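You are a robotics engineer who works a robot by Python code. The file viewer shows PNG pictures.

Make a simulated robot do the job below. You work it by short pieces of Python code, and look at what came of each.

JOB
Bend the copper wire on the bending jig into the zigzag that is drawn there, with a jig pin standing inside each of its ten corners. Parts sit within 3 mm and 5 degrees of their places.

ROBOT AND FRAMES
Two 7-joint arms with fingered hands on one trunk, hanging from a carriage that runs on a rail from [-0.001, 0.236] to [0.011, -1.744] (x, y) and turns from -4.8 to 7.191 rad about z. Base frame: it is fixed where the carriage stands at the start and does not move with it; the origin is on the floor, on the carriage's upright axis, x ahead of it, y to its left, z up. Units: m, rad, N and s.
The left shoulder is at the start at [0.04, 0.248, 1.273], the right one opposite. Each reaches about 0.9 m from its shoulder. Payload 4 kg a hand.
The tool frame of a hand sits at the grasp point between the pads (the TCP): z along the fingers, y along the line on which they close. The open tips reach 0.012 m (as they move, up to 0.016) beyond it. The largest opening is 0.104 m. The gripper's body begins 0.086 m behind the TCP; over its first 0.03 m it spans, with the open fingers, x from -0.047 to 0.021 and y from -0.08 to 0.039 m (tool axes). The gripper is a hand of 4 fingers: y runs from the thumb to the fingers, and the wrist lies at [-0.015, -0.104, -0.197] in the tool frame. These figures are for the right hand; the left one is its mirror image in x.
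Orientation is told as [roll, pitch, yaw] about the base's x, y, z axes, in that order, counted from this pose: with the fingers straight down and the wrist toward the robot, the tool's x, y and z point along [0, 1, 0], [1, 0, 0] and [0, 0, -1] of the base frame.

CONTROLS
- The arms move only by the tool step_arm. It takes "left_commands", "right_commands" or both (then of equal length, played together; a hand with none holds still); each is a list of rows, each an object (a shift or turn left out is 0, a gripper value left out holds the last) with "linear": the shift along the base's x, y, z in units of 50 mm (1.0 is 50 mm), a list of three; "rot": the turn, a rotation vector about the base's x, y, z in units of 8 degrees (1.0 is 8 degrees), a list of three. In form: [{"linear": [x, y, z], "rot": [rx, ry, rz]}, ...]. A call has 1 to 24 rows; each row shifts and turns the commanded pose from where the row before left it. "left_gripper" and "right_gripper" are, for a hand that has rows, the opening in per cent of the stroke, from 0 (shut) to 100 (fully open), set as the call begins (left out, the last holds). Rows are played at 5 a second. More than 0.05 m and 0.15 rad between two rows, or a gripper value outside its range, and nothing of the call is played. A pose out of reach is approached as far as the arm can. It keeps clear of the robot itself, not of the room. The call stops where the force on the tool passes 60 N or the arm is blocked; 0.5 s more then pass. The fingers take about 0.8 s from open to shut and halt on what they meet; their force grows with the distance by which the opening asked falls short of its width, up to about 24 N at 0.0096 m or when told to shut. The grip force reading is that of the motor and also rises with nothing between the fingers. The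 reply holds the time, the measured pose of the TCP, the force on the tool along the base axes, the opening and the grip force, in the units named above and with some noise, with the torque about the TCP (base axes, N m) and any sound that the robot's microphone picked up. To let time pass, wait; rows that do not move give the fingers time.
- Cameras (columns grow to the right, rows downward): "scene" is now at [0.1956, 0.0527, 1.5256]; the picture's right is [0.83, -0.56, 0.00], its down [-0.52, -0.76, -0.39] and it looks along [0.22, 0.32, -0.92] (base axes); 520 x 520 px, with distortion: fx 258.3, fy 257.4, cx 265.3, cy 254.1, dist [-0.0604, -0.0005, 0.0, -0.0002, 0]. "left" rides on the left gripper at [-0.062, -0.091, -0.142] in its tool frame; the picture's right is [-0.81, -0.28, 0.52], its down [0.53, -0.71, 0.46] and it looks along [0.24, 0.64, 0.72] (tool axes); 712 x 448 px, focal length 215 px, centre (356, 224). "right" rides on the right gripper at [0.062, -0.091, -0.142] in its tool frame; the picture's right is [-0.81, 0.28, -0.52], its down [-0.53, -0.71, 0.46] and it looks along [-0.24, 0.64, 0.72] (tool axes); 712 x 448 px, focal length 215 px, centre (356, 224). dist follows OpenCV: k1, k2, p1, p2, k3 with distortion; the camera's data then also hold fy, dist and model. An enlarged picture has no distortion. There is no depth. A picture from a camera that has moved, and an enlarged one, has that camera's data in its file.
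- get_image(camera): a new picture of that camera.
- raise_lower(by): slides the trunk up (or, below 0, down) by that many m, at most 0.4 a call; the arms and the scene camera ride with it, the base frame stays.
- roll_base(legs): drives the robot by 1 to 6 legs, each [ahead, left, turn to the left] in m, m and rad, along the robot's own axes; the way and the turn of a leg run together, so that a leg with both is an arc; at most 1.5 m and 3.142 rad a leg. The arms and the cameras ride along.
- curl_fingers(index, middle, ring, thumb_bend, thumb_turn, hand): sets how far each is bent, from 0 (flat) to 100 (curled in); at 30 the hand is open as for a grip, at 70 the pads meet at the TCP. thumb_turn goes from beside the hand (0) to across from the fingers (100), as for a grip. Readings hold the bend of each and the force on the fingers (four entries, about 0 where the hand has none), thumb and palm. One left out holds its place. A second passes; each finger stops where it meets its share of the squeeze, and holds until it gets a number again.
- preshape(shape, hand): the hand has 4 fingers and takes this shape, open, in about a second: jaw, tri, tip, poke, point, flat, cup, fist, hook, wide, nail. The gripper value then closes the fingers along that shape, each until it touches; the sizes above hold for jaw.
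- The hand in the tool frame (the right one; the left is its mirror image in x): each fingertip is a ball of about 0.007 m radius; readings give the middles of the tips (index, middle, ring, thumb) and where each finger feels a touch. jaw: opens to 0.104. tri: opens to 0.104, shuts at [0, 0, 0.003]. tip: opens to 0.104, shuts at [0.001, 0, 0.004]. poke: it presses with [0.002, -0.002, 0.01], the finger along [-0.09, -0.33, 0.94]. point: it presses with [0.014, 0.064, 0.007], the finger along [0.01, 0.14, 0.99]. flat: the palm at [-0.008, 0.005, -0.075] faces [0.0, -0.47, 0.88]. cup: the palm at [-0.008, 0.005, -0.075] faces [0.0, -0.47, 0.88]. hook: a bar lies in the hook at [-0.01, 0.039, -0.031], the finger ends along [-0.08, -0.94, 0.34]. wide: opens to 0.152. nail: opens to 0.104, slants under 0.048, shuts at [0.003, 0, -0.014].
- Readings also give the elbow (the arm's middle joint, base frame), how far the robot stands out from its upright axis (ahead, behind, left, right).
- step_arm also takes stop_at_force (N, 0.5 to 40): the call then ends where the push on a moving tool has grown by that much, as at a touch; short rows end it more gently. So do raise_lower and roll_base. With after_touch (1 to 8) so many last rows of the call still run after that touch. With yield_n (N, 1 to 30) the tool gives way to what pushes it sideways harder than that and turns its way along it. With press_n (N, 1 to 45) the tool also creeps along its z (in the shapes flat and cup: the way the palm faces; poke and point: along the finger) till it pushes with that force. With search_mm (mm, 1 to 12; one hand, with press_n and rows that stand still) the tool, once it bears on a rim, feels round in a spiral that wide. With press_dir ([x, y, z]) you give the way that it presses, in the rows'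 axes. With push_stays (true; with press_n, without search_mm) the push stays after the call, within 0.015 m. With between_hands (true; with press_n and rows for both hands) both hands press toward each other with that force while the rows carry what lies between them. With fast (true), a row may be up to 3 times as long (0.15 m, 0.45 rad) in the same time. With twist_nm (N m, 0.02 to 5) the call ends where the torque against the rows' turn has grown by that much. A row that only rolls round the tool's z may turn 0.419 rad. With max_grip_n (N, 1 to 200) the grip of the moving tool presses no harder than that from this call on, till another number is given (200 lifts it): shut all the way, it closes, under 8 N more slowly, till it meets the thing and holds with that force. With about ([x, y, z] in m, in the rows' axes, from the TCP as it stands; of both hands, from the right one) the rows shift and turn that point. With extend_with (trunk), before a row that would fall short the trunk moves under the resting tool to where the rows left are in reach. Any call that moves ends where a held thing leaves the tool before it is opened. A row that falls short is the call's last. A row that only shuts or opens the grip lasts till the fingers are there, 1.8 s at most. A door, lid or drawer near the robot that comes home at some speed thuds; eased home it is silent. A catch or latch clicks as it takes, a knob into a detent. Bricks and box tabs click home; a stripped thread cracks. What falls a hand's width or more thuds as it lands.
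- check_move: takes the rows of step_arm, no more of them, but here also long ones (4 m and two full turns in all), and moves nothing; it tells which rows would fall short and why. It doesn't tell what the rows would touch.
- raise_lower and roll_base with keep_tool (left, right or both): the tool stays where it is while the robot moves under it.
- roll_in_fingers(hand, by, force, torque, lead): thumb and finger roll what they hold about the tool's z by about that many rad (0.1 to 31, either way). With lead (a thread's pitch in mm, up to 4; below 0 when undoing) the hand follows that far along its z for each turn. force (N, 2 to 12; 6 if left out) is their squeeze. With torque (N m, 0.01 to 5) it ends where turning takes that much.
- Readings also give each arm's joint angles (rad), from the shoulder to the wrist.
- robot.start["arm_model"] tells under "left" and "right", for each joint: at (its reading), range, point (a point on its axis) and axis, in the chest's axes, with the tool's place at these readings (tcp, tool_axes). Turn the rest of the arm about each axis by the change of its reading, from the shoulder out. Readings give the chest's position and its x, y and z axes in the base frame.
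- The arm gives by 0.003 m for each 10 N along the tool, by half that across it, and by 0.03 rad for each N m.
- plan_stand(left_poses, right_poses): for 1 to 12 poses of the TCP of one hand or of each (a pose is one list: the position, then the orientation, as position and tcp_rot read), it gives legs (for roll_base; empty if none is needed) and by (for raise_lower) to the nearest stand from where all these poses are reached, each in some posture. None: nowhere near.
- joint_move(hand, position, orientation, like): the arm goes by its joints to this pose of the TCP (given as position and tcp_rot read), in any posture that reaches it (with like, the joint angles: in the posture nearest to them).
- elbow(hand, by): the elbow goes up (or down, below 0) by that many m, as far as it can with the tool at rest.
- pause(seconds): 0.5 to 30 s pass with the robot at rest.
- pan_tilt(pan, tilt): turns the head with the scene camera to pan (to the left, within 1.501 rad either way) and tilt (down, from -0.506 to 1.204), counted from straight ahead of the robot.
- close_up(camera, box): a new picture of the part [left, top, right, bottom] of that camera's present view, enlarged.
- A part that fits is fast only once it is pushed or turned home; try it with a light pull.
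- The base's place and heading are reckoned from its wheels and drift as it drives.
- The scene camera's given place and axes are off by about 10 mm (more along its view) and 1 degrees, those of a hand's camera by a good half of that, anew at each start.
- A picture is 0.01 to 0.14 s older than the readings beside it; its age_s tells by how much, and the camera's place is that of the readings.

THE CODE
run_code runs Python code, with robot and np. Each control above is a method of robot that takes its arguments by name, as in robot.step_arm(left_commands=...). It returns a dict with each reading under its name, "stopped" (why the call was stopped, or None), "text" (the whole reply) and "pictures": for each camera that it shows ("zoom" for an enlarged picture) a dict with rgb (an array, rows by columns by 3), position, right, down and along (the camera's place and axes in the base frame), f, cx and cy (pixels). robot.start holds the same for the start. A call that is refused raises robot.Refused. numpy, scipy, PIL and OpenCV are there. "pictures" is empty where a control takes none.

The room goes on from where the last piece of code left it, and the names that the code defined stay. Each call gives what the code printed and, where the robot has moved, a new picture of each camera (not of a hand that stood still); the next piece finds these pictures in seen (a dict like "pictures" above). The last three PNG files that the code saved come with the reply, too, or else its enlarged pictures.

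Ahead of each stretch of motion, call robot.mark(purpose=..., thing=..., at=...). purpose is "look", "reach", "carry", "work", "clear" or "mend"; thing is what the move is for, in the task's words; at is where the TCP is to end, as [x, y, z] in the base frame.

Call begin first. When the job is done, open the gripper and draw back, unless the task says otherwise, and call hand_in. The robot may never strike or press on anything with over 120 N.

Request:
begin()

```text
The code runs in /workdir/runs/start0.
time_s: 0.0
left_position: [0.4082, 0.4519, 1.0025]
left_tcp_rot: [0.0, -0.001, 0.0]
left_contact_force: [-0.4, -0.2, -0.6]
left_torque: [0.01, -0.03, 0.02]
left_opening: 0.1037
left_gripper_force: 0.0
left_shape: jaw
left_bend: [30.0, 30.0, 30.0, 30.0, 97.0]
left_finger forces: [0.0, 0.0, 0.0, 0.0, 0.1, 0.1]
left_fingertips: [[-0.0057, 0.0569, 0.0034], [0.0117, 0.0589, 0.0046], [0.0274, 0.0601, -0.0002], [0.0, -0.0593, 0.0023]]
left_joint angles: [-0.333, 0.71, 0.579, 2.246, 0.871, -1.447, 0.086]
left_elbow: [-0.0129, 0.4745, 1.0442]
right_position: [0.572, 0.0921, 1.0056]
right_tcp_rot: [-0.001, 0.001, -0.002]
right_contact_force: [0.3, -0.4, 0.6]
right_torque: [0.03, -0.02, 0.0]
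right_opening: 0.1036
right_gripper_force: 0.1
right_shape: jaw
right_bend: [30.0, 30.0, 30.0, 30.0, 97.0]
right_finger forces: [0.0, 0.1, 0.0, 0.1, 0.0, 0.0]
right_fingertips: [[0.0058, 0.059, 0.0027], [-0.0106, 0.0589, 0.0035], [-0.0277, 0.0594, 0.0], [0.0003, -0.0594, 0.0017]]
right_joint angles: [0.775, -0.127, -0.827, 1.482, 0.009, -1.663, 0.836]
right_elbow: [0.2786, -0.1853, 1.0587]
trunk travel left (down, up): [-0.475, 0.288]
robot x, y, heading: [-0.0009, 0.0002, -0.001]
stands out: [0.647, 0.094, 0.549, 0.311]
chest position: [0.0003, -0.0004, 1.2722]
chest axes: [[1.0, 0.0, 0.0], [0.0, 1.0, 0.0], [0.0, 0.0, 1.0]]
head pan, tilt: [0.977, 1.175]
at 0 s; pictures: scene, right, left
```

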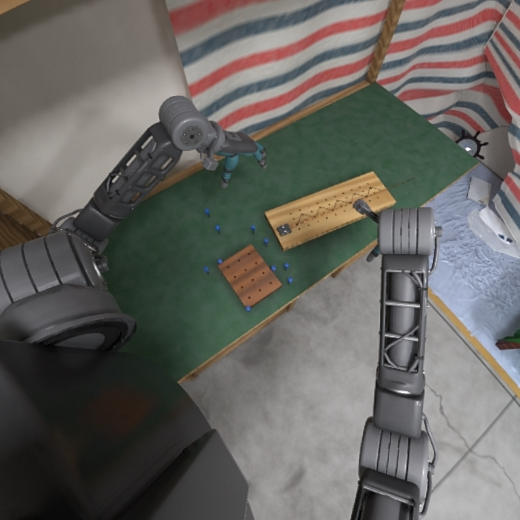

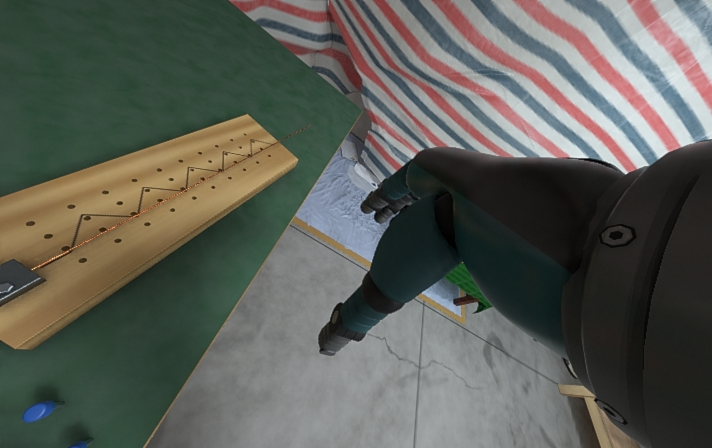

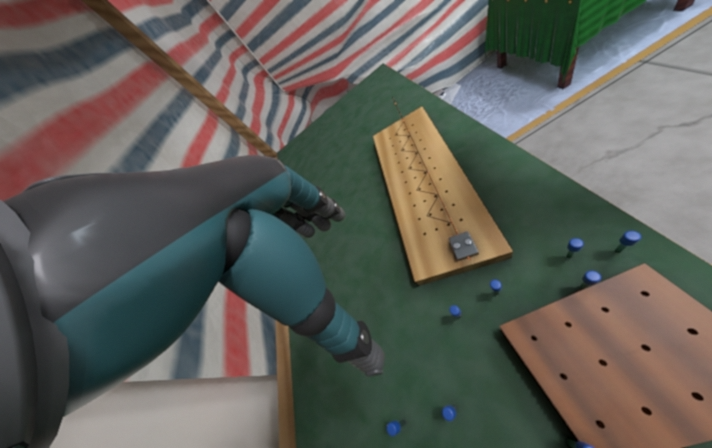

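```python
import numpy as np, cv2, json
from PIL import Image
print(robot.start.keys())
for k,v in robot.start['pictures'].items():
    print(k,{a:(b if a!='rgb' else b.shape) for a,b in v.items()})
print(robot.start['arm_model'])
z1=robot.close_up(camera='scene',box=[190,160,410,330])
print(z1.keys()); 
print({a:(b if a!='rgb' else b.shape) for a,b in z1['pictures']['zoom'].items()})
z2=robot.close_up(camera='scene',box=[195,195,315,315])
z3=robot.close_up(camera='scene',box=[260,150,420,270])
```

```text
dict_keys(['stopped', 'text', 'time_s', 'left_position', 'left_tcp_rot', 'left_contact_force', 'left_torque', 'left_opening', 'left_gripper_force', 'left_shape', 'left_bend', 'left_finger forces', 'left_fingertips', 'left_joint angles', 'left_elbow', 'right_position', 'right_tcp_rot', 'right_contact_force', 'right_torque', 'right_opening', 'right_gripper_force', 'right_shape', 'right_bend', 'right_finger forces', 'right_fingertips', 'right_joint angles', 'right_elbow', 'trunk travel left (down, up)', 'robot x, y, heading', 'stands out', 'chest position', 'chest axes', 'head pan, tilt', 'pictures', 'arm_model'])
scene {'position': array([0.1956, 0.0527, 1.5256]), 'right': array([ 0.8287, -0.5597,  0.    ]), 'down': array([-0.5165, -0.7647, -0.3853]), 'along': array([ 0.2156,  0.3193, -0.9228]), 'f': 258.3, 'cx': 265.3, 'cy': 254.1, 'fy': 257.4, 'dist': array([-0.0604, -0.0005,  0.    , -0.0002,  0.    ]), 'model': 'radial', 'age_s': 0.08, 'rgb': (520, 520, 3)}
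right {'position': array([0.4781, 0.156 , 1.1473]), 'right': array([ 0.2751, -0.8111,  0.5162]), 'down': array([-0.7133, -0.5322, -0.456 ]), 'along': array([ 0.6446, -0.2428, -0.7249]), 'f': 215.1, 'cx': 356.0, 'cy': 224.0, 'age_s': 0.087, 'rgb': (448, 712, 3)}
left {'position': array([0.3177, 0.3891, 1.1454]), 'right': array([-0.2753, -0.8115, -0.5155]), 'down': array([-0.7138,  0.5316, -0.4558]), 'along': array([ 0.6439,  0.2426, -0.7256]), 'f': 215.1, 'cx': 356.0, 'cy': 224.0, 'age_s': 0.071, 'rgb': (448, 712, 3)}
{'left': {'at': [-0.33406, 0.71087, 0.57893, 2.24624, 0.8704, -1.44723, 0.085], 'range': [[-1.15192, 2.96706], [-0.40143, 2.56563], [-2.56563, 2.56563], [0.03491, 2.51327], [-2.86234, 2.86234], [-2.00713, 2.00713], [-3.00197, 3.00197]], 'point': [[0.04, 0.1765, 0.0], [0.04, 0.2483, 0.0], [0.0158, 0.3118, -0.0697], [-0.0127, 0.4727, -0.2304], [0.096, 0.4869, -0.1905], [0.3025, 0.4667, -0.0718], [0.3356, 0.4667, -0.1157]], 'axis': [[0.0, -1.0, 0.0], [0.9447, 0.0, -0.3279], [0.2485, -0.6524, 0.7159], [0.3377, -0.6344, -0.6953], [-0.8639, 0.0844, -0.4966], [-0.068, -0.9964, -0.0509], [-0.6017, 0.0003, 0.7987]], 'slides': [False, False, False, False, False, False, False], 'tcp': [0.4069, 0.4517, -0.269], 'tool_axes': [[0.0002, 1.0, -0.0002], [1.0, -0.0002, -0.0001], [-0.0001, -0.0002, -1.0]]}, 'right': {'at': [0.7744, -0.12811, -0.82764, 1.48144, 0.0089, -1.6626, 0.83549], 'range': [[-1.15192, 2.96706], [-0.40143, 2.56563], [-2.56563, 2.56563], [0.03491, 2.51327], [-2.86234, 2.86234], [-2.00713, 2.00713], [-3.00197, 3.00197]], 'point': [[0.04, -0.1765, 0.0], [0.04, -0.2483, 0.0], [0.1075, -0.2358, -0.069], [0.2779, -0.1843, -0.2134], [0.3518, -0.0993, -0.1832], [0.4661, 0.0773, -0.0696], [0.4992, 0.0773, -0.1136]], 'axis': [[0.0, -1.0, 0.0], [-0.7148, 0.0, -0.6993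], [0.6936, 0.1278, -0.709], [0.5868, -0.6711, 0.4531], [0.4781, 0.7388, 0.475], [0.5926, -0.6705, 0.4464], [0.6017, 0.0001, -0.7987]], 'slides': [False, False, False, False, False, False, False], 'tcp': [0.5705, 0.0923, -0.2669], 'tool_axes': [[-0.0004, 1.0, -0.0002], [1.0, 0.0004, -0.0001], [-0.0001, -0.0002, -1.0]]}}
dict_keys(['stopped', 'text', '2.31 times; it has an f, cx and cy of its own', 'pictures'])
{'position': array([0.1956, 0.0527, 1.5256]), 'right': array([ 0.8287, -0.5597,  0.    ]), 'down': array([-0.5165, -0.7647, -0.3853]), 'along': array([ 0.2156,  0.3193, -0.9228]), 'f': 596.0, 'cx': 176.0, 'cy': 281.9, 'age_s': 0.08, 'rgb': (520, 520, 3)}
at 0 s; pictures: 002_zoom.png, 003_zoom.png, 004_zoom.png
```

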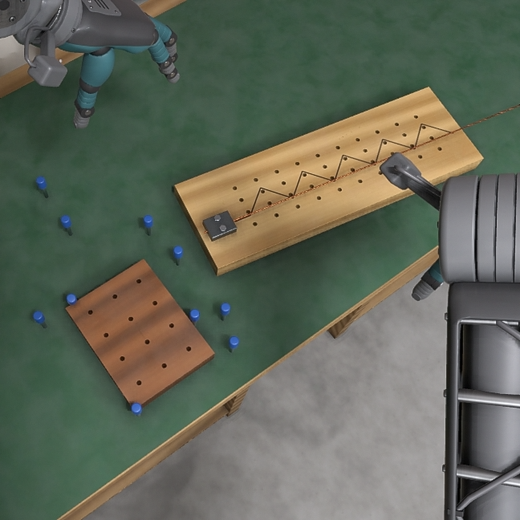

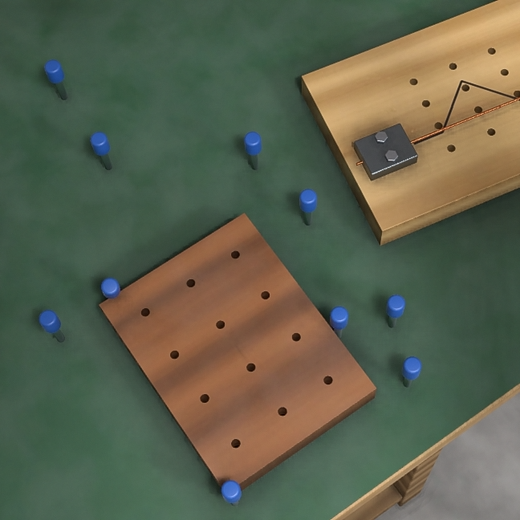

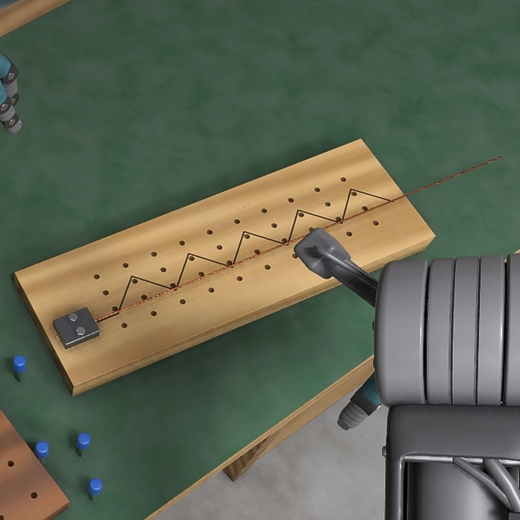

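```python
def cu(cam,box,name=None,scale=2):
    z=robot.close_up(camera=cam,box=box)['pictures']['zoom']
    if name:
        im=Image.fromarray(z['rgb']); im=im.resize((im.width*scale,im.height*scale),Image.BICUBIC); im.save(name)
    return z
a=cu('scene',[262,185,342,265],'a.png')
b=cu('right',[0,100,320,320],'b.png')
c=cu('left',[340,90,560,300],'c.png')
for z in (a,b,c): print({k:(v if k!='rgb' else v.shape) for k,v in z.items()})
```

```text
{'position': array([0.1956, 0.0527, 1.5256]), 'right': array([ 0.8287, -0.5597,  0.    ]), 'down': array([-0.5165, -0.7647, -0.3853]), 'along': array([ 0.2156,  0.3193, -0.9228]), 'f': 1657.3, 'cx': 21.8, 'cy': 449.1, 'age_s': 0.08, 'rgb': (520, 520, 3)}
{'position': array([0.4781, 0.156 , 1.1473]), 'right': array([ 0.2751, -0.8111,  0.5162]), 'down': array([-0.7133, -0.5322, -0.456 ]), 'along': array([ 0.6446, -0.2428, -0.7249]), 'f': 438.0, 'cx': 724.9, 'cy': 252.5, 'age_s': 0.087, 'rgb': (448, 712, 3)}
{'position': array([0.3177, 0.3891, 1.1454]), 'right': array([-0.2753, -0.8115, -0.5155]), 'down': array([-0.7138,  0.5316, -0.4558]), 'along': array([ 0.6439,  0.2426, -0.7256]), 'f': 458.9, 'cx': 155.5, 'cy': 285.9, 'age_s': 0.071, 'rgb': (448, 712, 3)}
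at 0 s; pictures: a.png, b.png, c.png
```

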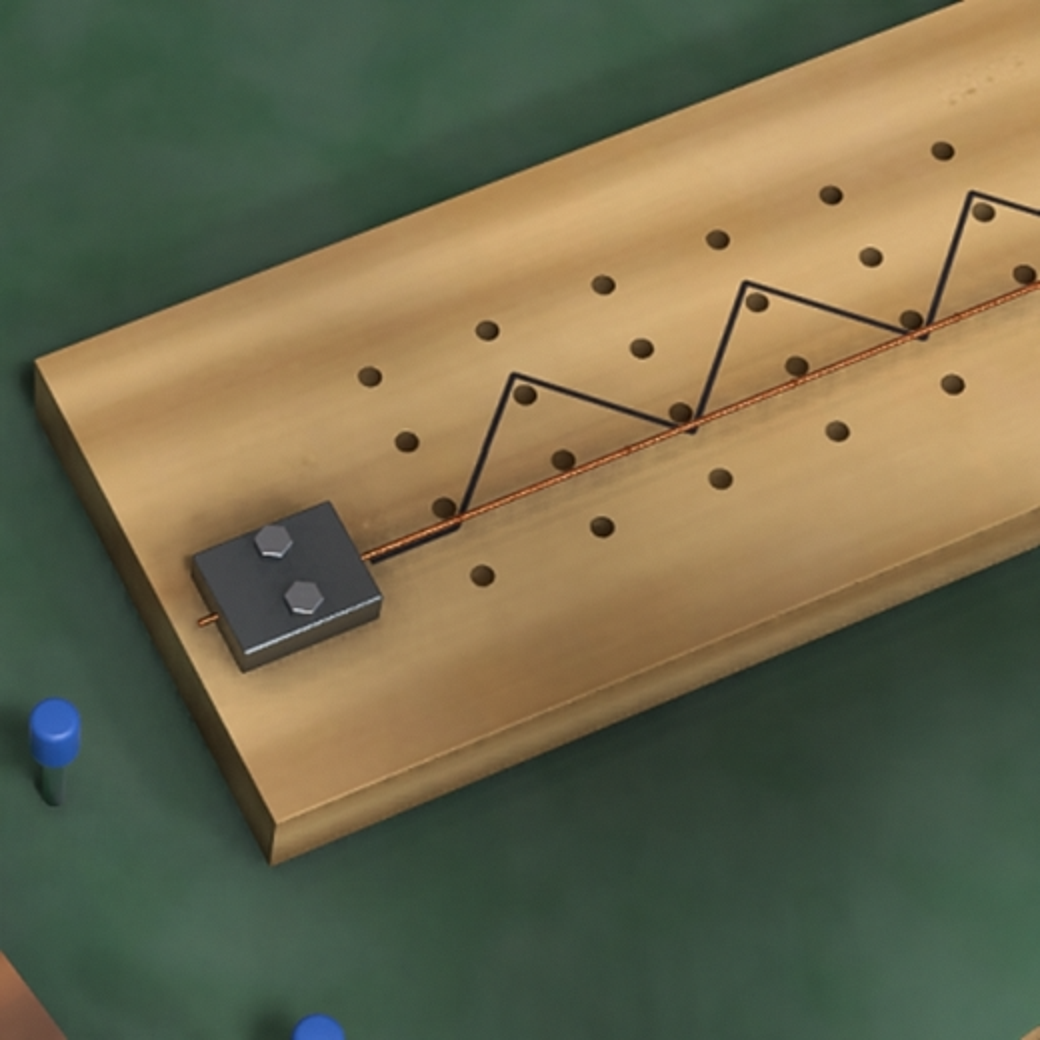

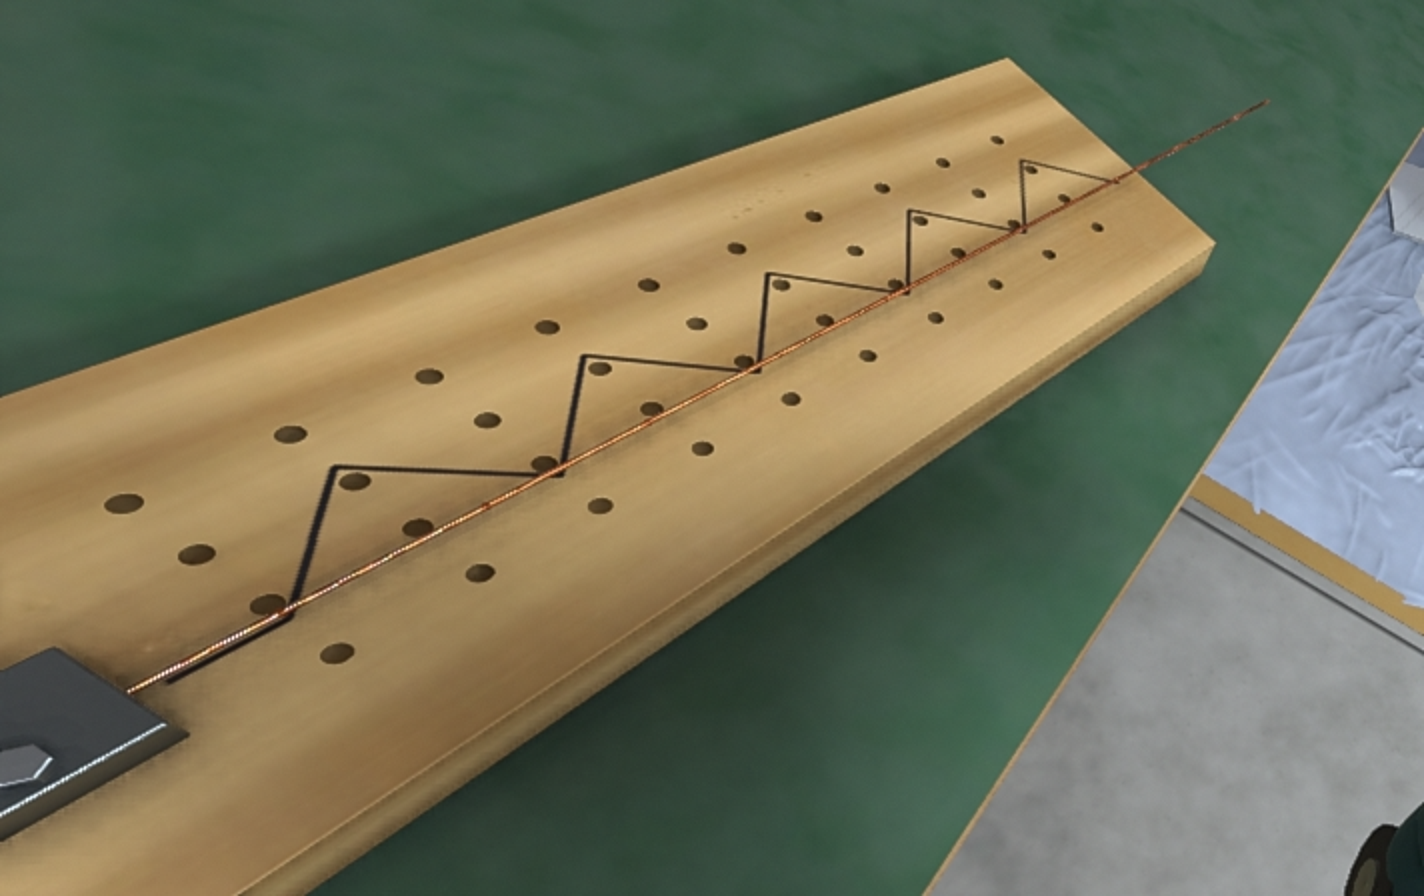

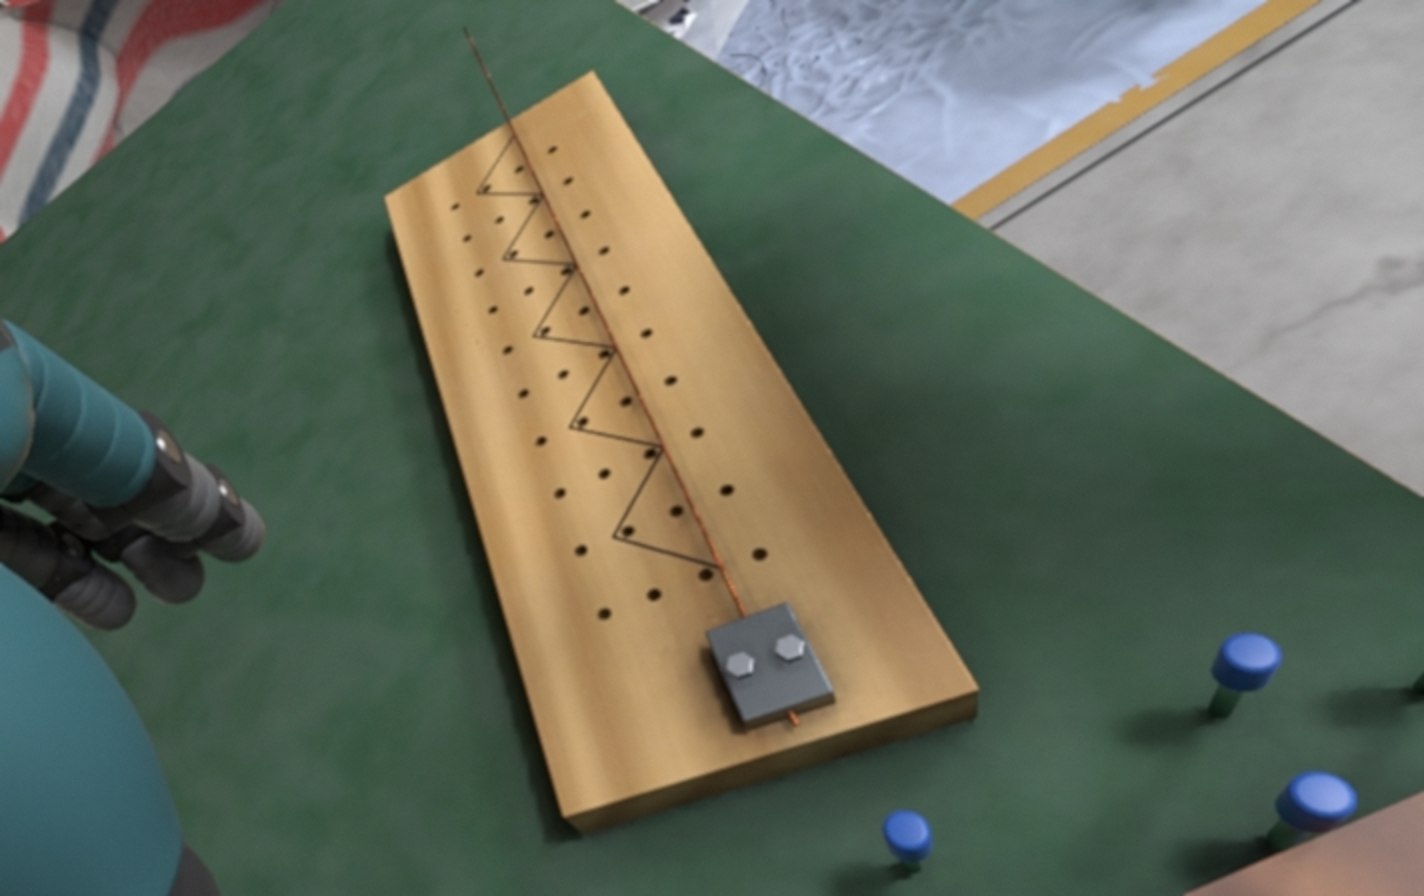

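```python
def ray(p,u,v):
    d=p['along']+p['right']*(u-p['cx'])/p['f']+p['down']*(v-p['cy'])/p['f']
    return d/np.linalg.norm(d)
def proj(p,X):
    d=np.atleast_2d(X)-p['position']
    z=d@p['along']
    return np.c_[p['cx']+p['f']*(d@p['right'])/z,p['cy']+p['f']*(d@p['down'])/z]
def onz(p,u,v,z):
    d=ray(p,u,v); return p['position']+d*(z-p['position'][2])/d[2]
def tri(obs):
    A=np.zeros((3,3));B=np.zeros(3)
    for p,u,v in obs:
        d=ray(p,u,v);M=np.eye(3)-np.outer(d,d);A+=M;B+=M@p['position']
    X=np.linalg.solve(A,B)
    return X,[np.round(np.linalg.norm(np.cross(X-p['position'],ray(p,u,v))),4) for p,u,v in obs]
for nm,pa,pb,pc in [('h21',(443,508),(267,604),(706,574)),('h32',(525,395),(354,481),(628,531)),('h11',(482,575),(337,653),(760,554)),('h41',(370,376),(124,503),(604,613)),('h46',(942,151),(648,285),(508,350))]:
    print(nm,tri([(a,pa[0]/2,pa[1]/2),(b,pb[0]/2,pb[1]/2),(c,pc[0]/2,pc[1]/2)]))
print(tri([(b,1268/2,101/2),(c,465/2,28/2)]))
print(tri([(b,1031/2,169/2),(c,486/2,189/2)]))
p1=cu('scene',[198,200,278,280],'a.png')
p2=cu('scene',[225,240,305,320],'b.png')
p3=cu('left',[430,220,660,340],'c.png')
```

```text
h21 (array([0.52202181, 0.349286  , 0.77614442]), [np.float64(0.0059), np.float64(0.0069), np.float64(0.0013)])
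h32 (array([0.56027234, 0.36430013, 0.77678413]), [np.float64(0.0063), np.float64(0.007), np.float64(0.0008)])
h11 (array([0.5181303 , 0.32775126, 0.77580446]), [np.float64(0.0053), np.float64(0.0069), np.float64(0.0017)])
h41 (array([0.53030502, 0.39261657, 0.77592882]), [np.float64(0.0065), np.float64(0.0069), np.float64(0.0005)])
h46 (array([0.6700223 , 0.35535814, 0.8031446 ]), [np.float64(0.011), np.float64(0.0098), np.float64(0.0065)])
(array([0.99809565, 0.25199987, 0.78912742]), [np.float64(0.0047), np.float64(0.0047)])
(array([0.83343457, 0.3132443 , 0.78224781]), [np.float64(0.0039), np.float64(0.0039)])
at 0 s; pictures: a.png, b.png, c.png
```

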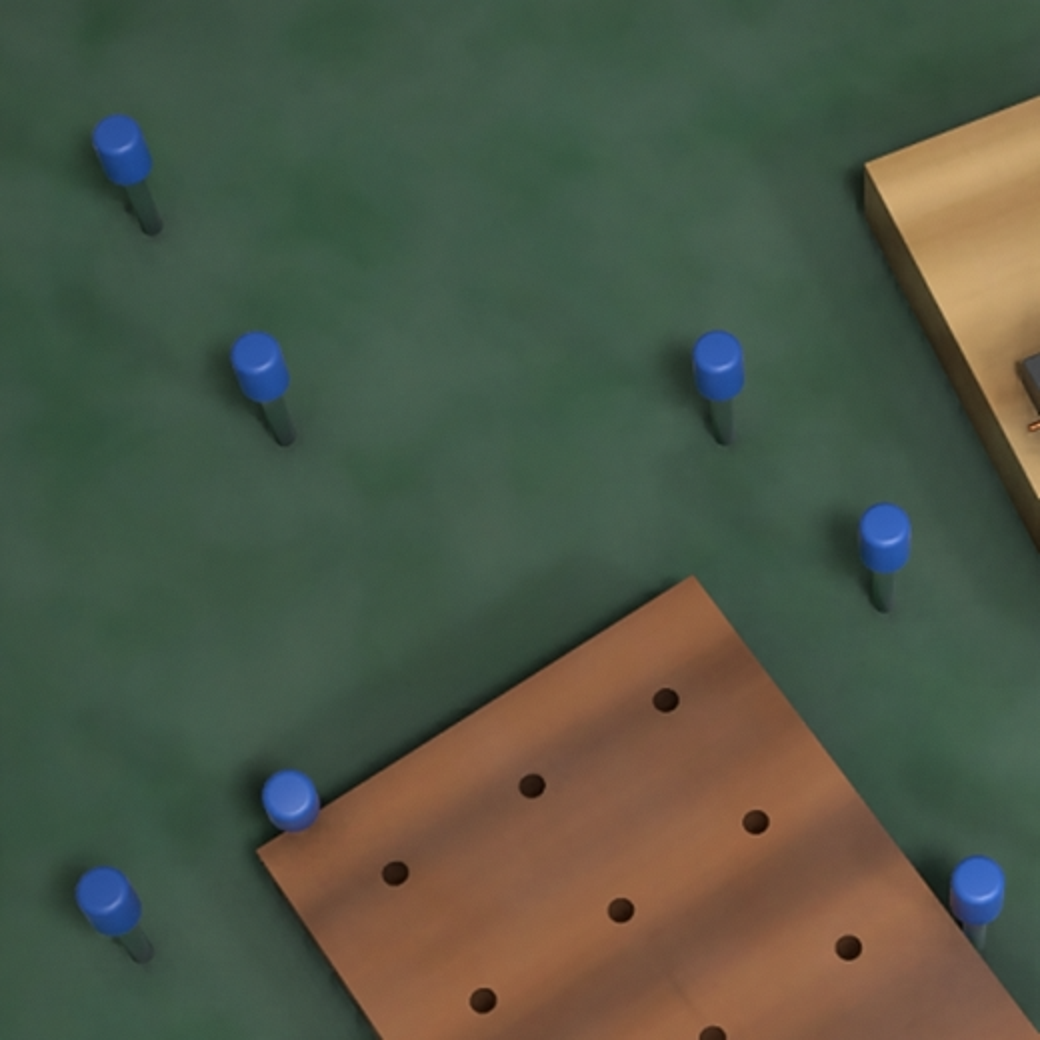

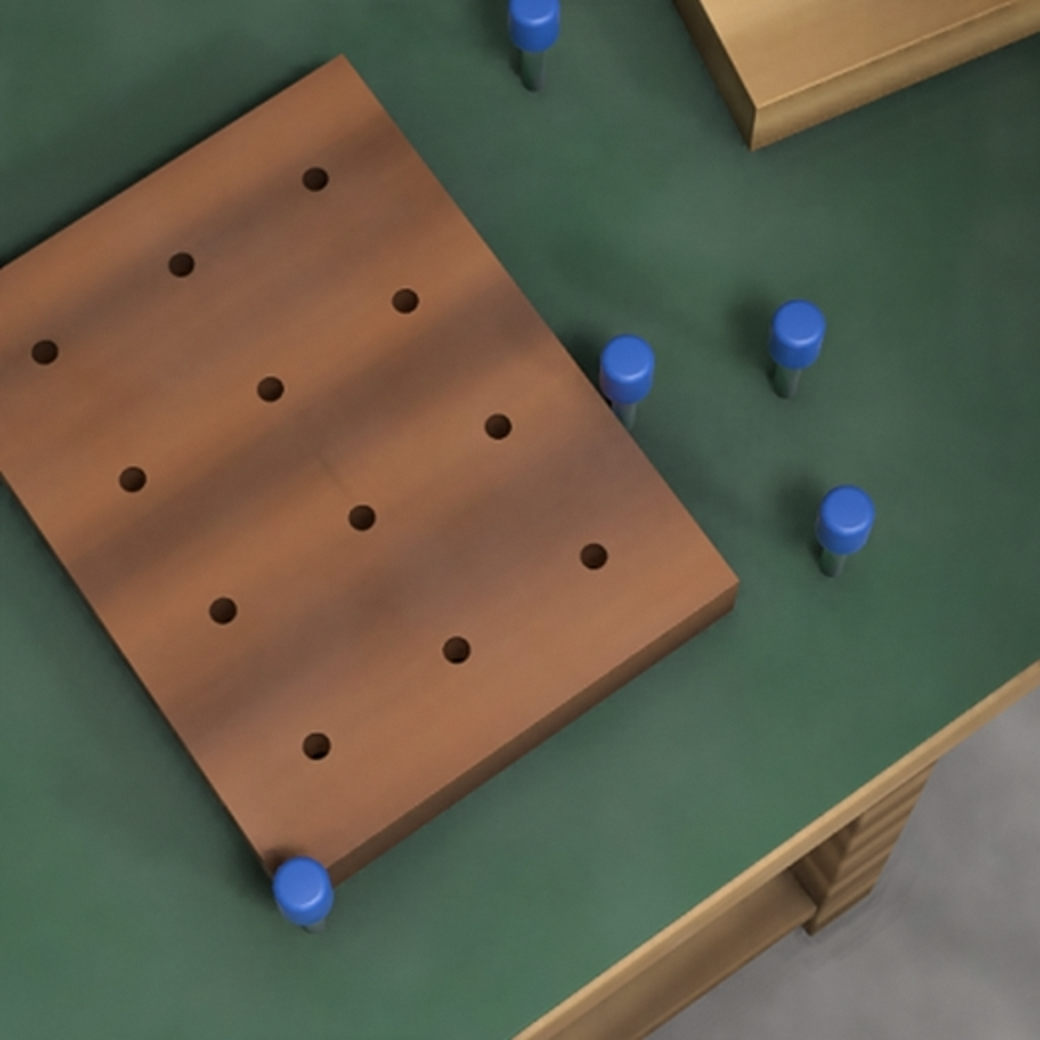

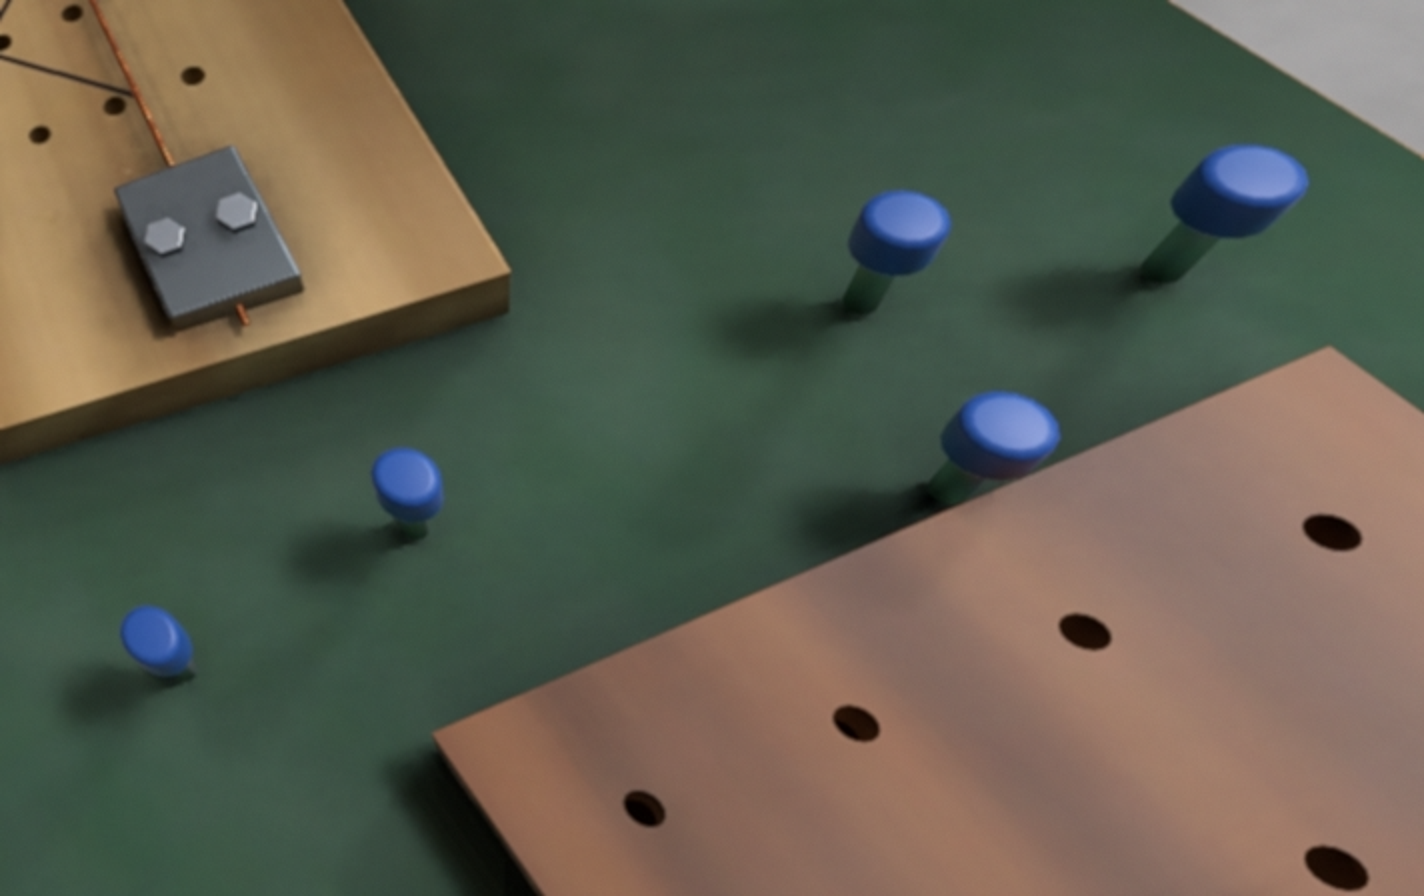

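```python
from scipy.optimize import least_squares
from scipy.spatial.transform import Rotation as Rot
from scipy import ndimage as ndi
def blobs(p,thr=0.6,amin=6,amax=900,k=31):
    g=p['rgb'][:,:,0].astype(np.float32)
    bg=cv2.medianBlur(p['rgb'][:,:,0].copy(),k).astype(np.float32)
    m=(g<thr*bg)&(bg>90)
    m=cv2.morphologyEx(m.astype(np.uint8),cv2.MORPH_OPEN,np.ones((2,2),np.uint8))
    n,l,st,ce=cv2.connectedComponentsWithStats(m)
    out=[]
    for i in range(1,n):
        A=st[i,4]
        if amin<=A<=amax and A>0.55*st[i,2]*st[i,3] and max(st[i,2],st[i,3])<2.5*min(st[i,2],st[i,3]):
            mm=ndi.binary_dilation(l==i,iterations=2)
            w=np.clip(1-g/bg-0.12,0,0.45)*mm
            yy,xx=np.nonzero(w); ww=w[yy,xx]
            out.append(((xx*ww).sum()/ww.sum(),(yy*ww).sum()/ww.sum(),A))
    return np.array(out)
views={}
views['s1']=cu('scene',[270,175,350,255]); views['s2']=cu('scene',[325,160,405,240])
views['r1']=cu('right',[10,170,170,270]); views['r2']=cu('right',[140,110,300,210])
views['l1']=cu('left',[370,170,510,260]); views['l2']=cu('left',[360,105,500,195])
ims=[]
for k,p in views.items():
    B=blobs(p); p['B']=B
    im=p['rgb'].copy()
    for i,(u,v,A) in enumerate(B):
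        cv2.circle(im,(int(round(u)),int(round(v))),9,(255,0,0),1)
    ims.append(im); print(k,len(B))
Image.fromarray(np.hstack(ims[0:2])).save('a.png');Image.fromarray(np.hstack(ims[2:4])).save('b.png');Image.fromarray(np.hstack(ims[4:6])).save('c.png')
```

```text
s1 31
s2 26
r1 15
r2 30
l1 21
l2 27
at 0 s; pictures: a.png, b.png, c.png
```

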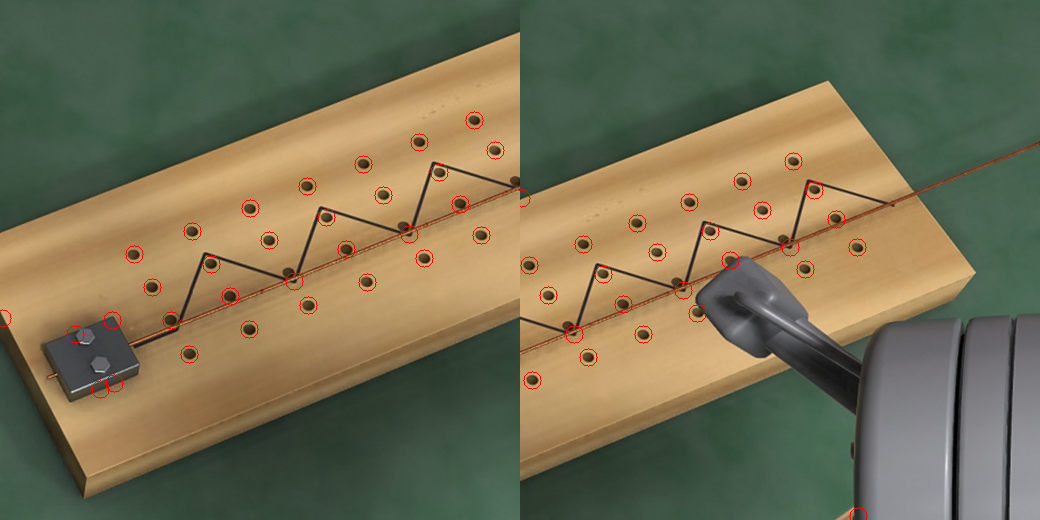

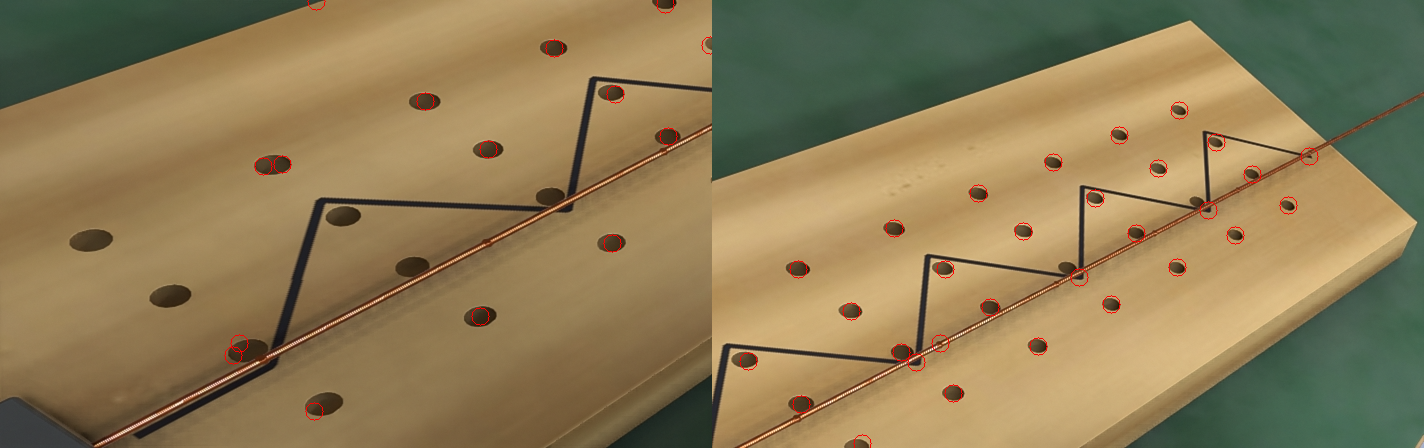

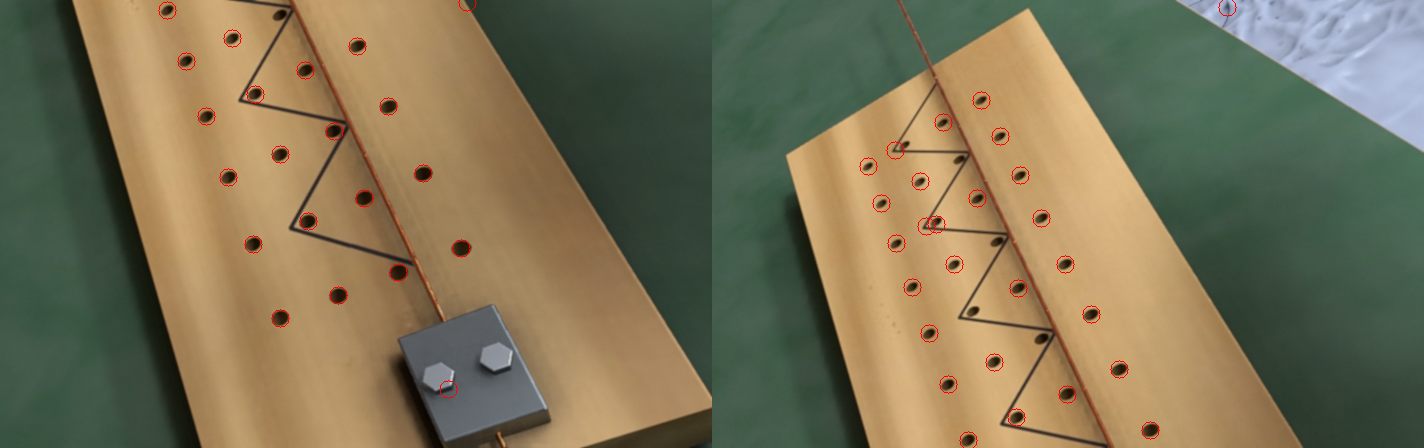

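```python
J=dict(o=np.array([0.522,0.349,0.776]),yaw=np.radians(-10.5),pa=0.0348,pb=0.022)
def jaxes(J):
    c,s=np.cos(J['yaw']),np.sin(J['yaw']); return np.array([c,s,0]),np.array([-s,c,0])
def jw(a,b,h=0,J_=None):
    J_=J_ or J; ex,ey=jaxes(J_)
    return J_['o']+np.multiply.outer(a,ex)+np.multiply.outer(b,ey)+np.multiply.outer(h,np.array([0,0,1.]))
def wj(X):
    ex,ey=jaxes(J); d=np.asarray(X)-J['o']; return np.stack([d@ex,d@ey,d[...,2]],-1)
def rect(p,a0,a1,b0,b1,h=0,res=0.00025):
    A,B=np.meshgrid(np.arange(a0,a1,res),np.arange(b1,b0,-res))
    X=jw(A.ravel(),B.ravel(),np.full(A.size,h))
    uv=proj(p,X); back=((X-p['position'])@p['along'])<=0.01
    uv[back]=-10
    return cv2.remap(p['rgb'],uv[:,0].reshape(A.shape).astype(np.float32),uv[:,1].reshape(A.shape).astype(np.float32),cv2.INTER_CUBIC)
def findholes(p,res=0.00025,r=0.0031,thr=0.8):
    a0,a1,b0,b1=-0.03,0.35,-0.045,0.07
    im=rect(p,a0,a1,b0,b1,0,res)[:,:,0].astype(np.float32)
    n=int(0.0046/res); yy,xx=np.mgrid[-n:n+1,-n:n+1]
    T=np.clip((np.hypot(xx,yy)*res-r)/0.0005+0.5,0,1).astype(np.float32)
    M=cv2.matchTemplate(im,T,cv2.TM_CCOEFF_NORMED); M[~np.isfinite(M)]=0
    pk=(M==ndi.maximum_filter(M,25))&(M>thr)
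    out=[]
    for y,x in zip(*np.nonzero(pk)):
        if not(0<y<M.shape[0]-1 and 0<x<M.shape[1]-1): continue
        patch=im[y:y+2*n+1,x:x+2*n+1]
        if patch.min()<=0 or patch.max()-patch.min()<35: continue
        dx=0.5*(M[y,x-1]-M[y,x+1])/(M[y,x-1]-2*M[y,x]+M[y,x+1]); dy=0.5*(M[y-1,x]-M[y+1,x])/(M[y-1,x]-2*M[y,x]+M[y+1,x])
        a=a0+(x+n+dx)*res; b=b1-(y+n+dy)*res
        uv=proj(p,jw(a,b))[0]
        out.append((a,b,uv[0],uv[1],M[y,x]))
    return np.array(out)
ims=[]
for k,p in views.items():
    H=findholes(p); p['H']=H
    ij=np.c_[np.round(H[:,0]/J['pa']),np.round(H[:,1]/J['pb'])]
    e=H[:,:2]-ij*[J['pa'],J['pb']]
    print(k,len(H),np.round(e.mean(0)*1000,1),np.round(e.std(0)*1000,1),np.round(np.abs(e).max(0)*1000,1))
    ims.append(rect(p,-0.08,0.42,-0.07,0.09,0,0.0004))
Image.fromarray(np.vstack([np.maximum(ims[0],ims[1]),np.maximum(ims[2],ims[3]),np.maximum(ims[4],ims[5])])).save('a.png')
```

```text
s1 21 [-4.5 -4.5] [0.5 0.9] [5.4 6.2]
s2 15 [-5.3 -3. ] [0.5 0.8] [6.1 4.1]
r1 10 [4.4 7.2] [0.8 0.2] [5.5 7.5]
r2 19 [7.6 7. ] [1.2 0.2] [9.4 7.4]
l1 16 [ 0.9 -1. ] [0.9 0.4] [2.5 1.6]
l2 21 [ 2.4 -2. ] [0.6 0.5] [3.3 3. ]
at 0 s; pictures: a.png
```

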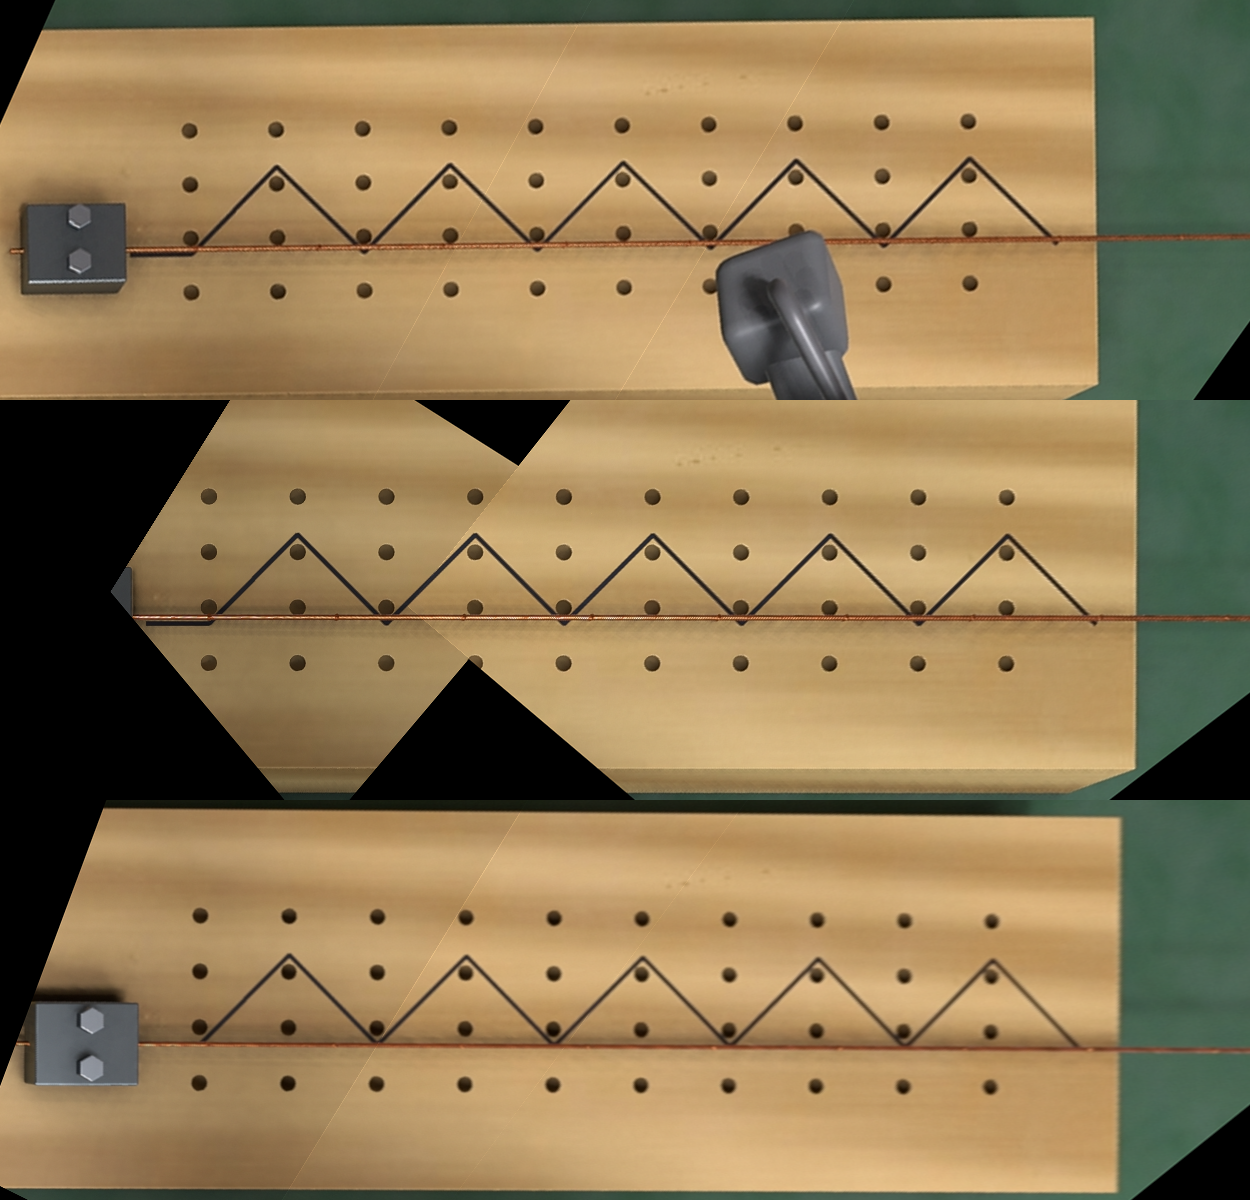

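```python
R0=np.array([[0,1,0],[1,0,0],[0,0,-1.]]).T
def Rtool(rpy): return Rot.from_euler('xyz',rpy).as_matrix()@R0
CAL={'scene':np.zeros(6),'left':np.zeros(6),'right':np.zeros(6)}
def corr(p,c):
    Rc=np.c_[p['right'],p['down'],p['along']]
    U,_,Vt=np.linalg.svd(Rc); Rc=U@Vt
    q=dict(p); q['position']=p['position']+Rc@c[:3]
    Rn=Rc@Rot.from_rotvec(c[3:6]).as_matrix()
    q['right'],q['down'],q['along']=Rn.T
    return q
OBS=[]
for k,p in views.items():
    cam={'s':'scene','r':'right','l':'left'}[k[0]]
    H=p['H']; ij=np.c_[np.round(H[:,0]/J['pa']),np.round(H[:,1]/J['pb'])]
    OBS.append(dict(cam=cam,p={a:b for a,b in p.items() if a not in('rgb','B','H')},ij=ij,uv=H[:,2:4]))
def unpack(x):
    return dict(o=x[0:3],yaw=x[3],pa=x[4],pb=x[5]),{'scene':x[6:12],'left':x[12:18],'right':x[18:24]}
def res(x):
    J_,C=unpack(x); r=[]
    for o in OBS:
        X=jw(o['ij'][:,0]*J_['pa'],o['ij'][:,1]*J_['pb'],np.zeros(len(o['ij'])),J_)
        r.append(((proj(corr(o['p'],C[o['cam']]),X)-o['uv'])/0.4).ravel())
    r.append(C['scene']/np.array([.007,.007,.012,.012,.012,.012]))
    for h in('left','right'): r.append(C[h]/np.array([.004,.004,.006,.007,.007,.007]))
    return np.concatenate(r)
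x0=np.r_[J['o'],J['yaw'],J['pa'],J['pb'],np.zeros(18)]
s=least_squares(res,x0,x_scale=0.01,loss='soft_l1')
J,CAL=unpack(s.x); print(J,np.degrees(J['yaw'])); print({k:np.round(np.r_[v[:3]*1000,np.degrees(v[3:])],2) for k,v in CAL.items()})
print('rms',np.sqrt(np.mean(s.fun[:-18]**2))*0.4, 'sd',np.round(np.sqrt(np.diag(np.linalg.inv(s.jac.T@s.jac)))[:6]*1000,2))
C=lambda p,cam:corr(p,CAL[cam])
# pins: head top centre and foot
P1,P2,P3=C(p1,'scene'),C(p2,'scene'),C(p3,'left')
print('tops',tri([(P1,718/2,351/2),(P3,148/2,634/2)]),tri([(P1,885/2,524/2),(P3,406/2,475/2)]),tri([(P2,798/2,321/2),(P3,905/2,216/2)]),tri([(P2,847/2,507/2),(P3,1254/2,176/2)]),tri([(P2,628/2,357/2),(P3,1007/2,424/2)]),sep='\n')
print('feet',tri([(P2,786/2,388/2),(P3,860/2,303/2)]),tri([(P2,832/2,567/2),(P3,1160/2,269/2)]),tri([(P1,883/2,603/2),(P3,411/2,529/2)]),sep='\n')
print('block',tri([(P2,343/2,55/2),(P3,433/2,735/2)]),tri([(P2,739/2,580/2),(P3,1330/2,346/2)]),sep='\n')
print('jig corner',tri([(P2,757/2,110/2),(P3,510/2,271/2)]),tri([(P2,752/2,149/2),(P3,509/2,311/2)]),sep='\n')
im=Image.fromarray(robot.start['pictures']['scene']['rgb']).resize((1040,1040),Image.BICUBIC); im.save('a.png')
```

```text
{'o': array([0.52368901, 0.34961808, 0.78402346]), 'yaw': np.float64(-0.18280463971531805), 'pa': np.float64(0.034784658454468736), 'pb': np.float64(0.021707499481161106)} -10.473934331097315
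{'scene': array([ -2.34, -10.33,  -8.4 ,   0.04,   0.21,   0.6 ]), 'left': array([ 1.3 , -0.42,  5.46,  0.37, -0.38, -0.57]), 'right': array([ 0.46,  1.31, -2.11,  0.01,  0.15, -0.15])}
rms 0.11595892624490578 sd [5.07 3.42 8.99 5.84 0.66 0.41]
tops
(array([0.39435216, 0.41401713, 0.80120707]), [np.float64(0.0001), np.float64(0.0001)])
(array([0.40096379, 0.34999046, 0.80274169]), [np.float64(0.0001), np.float64(0.0001)])
(array([0.40465495, 0.24631071, 0.80334429]), [np.float64(0.0001), np.float64(0.0001)])
(array([0.38648292, 0.20336049, 0.80303342]), [np.float64(0.0003), np.float64(0.0003)])
(array([0.36662083, 0.26203707, 0.80224457]), [np.float64(0.0001), np.float64(0.0001)])
feet
(array([0.40479311, 0.24595787, 0.75546679]), [np.float64(0.0003), np.float64(0.0003)])
(array([0.38697315, 0.20258452, 0.75552418]), [np.float64(0.0), np.float64(0.0)])
(array([0.40122823, 0.35097973, 0.75397818]), [np.float64(0.0), np.float64(0.0)])
block
(array([0.35940662, 0.37469238, 0.7792895 ]), [np.float64(0.0003), np.float64(0.0003)])
(array([0.36092317, 0.20785435, 0.7807609 ]), [np.float64(0.0001), np.float64(0.0001)])
jig corner
(array([0.43503961, 0.30198998, 0.78342579]), [np.float64(0.0001), np.float64(0.0001)])
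(array([0.43524711, 0.3021697 , 0.75775478]), [np.float64(0.0003), np.float64(0.0003)])
at 0 s; pictures: a.png
```

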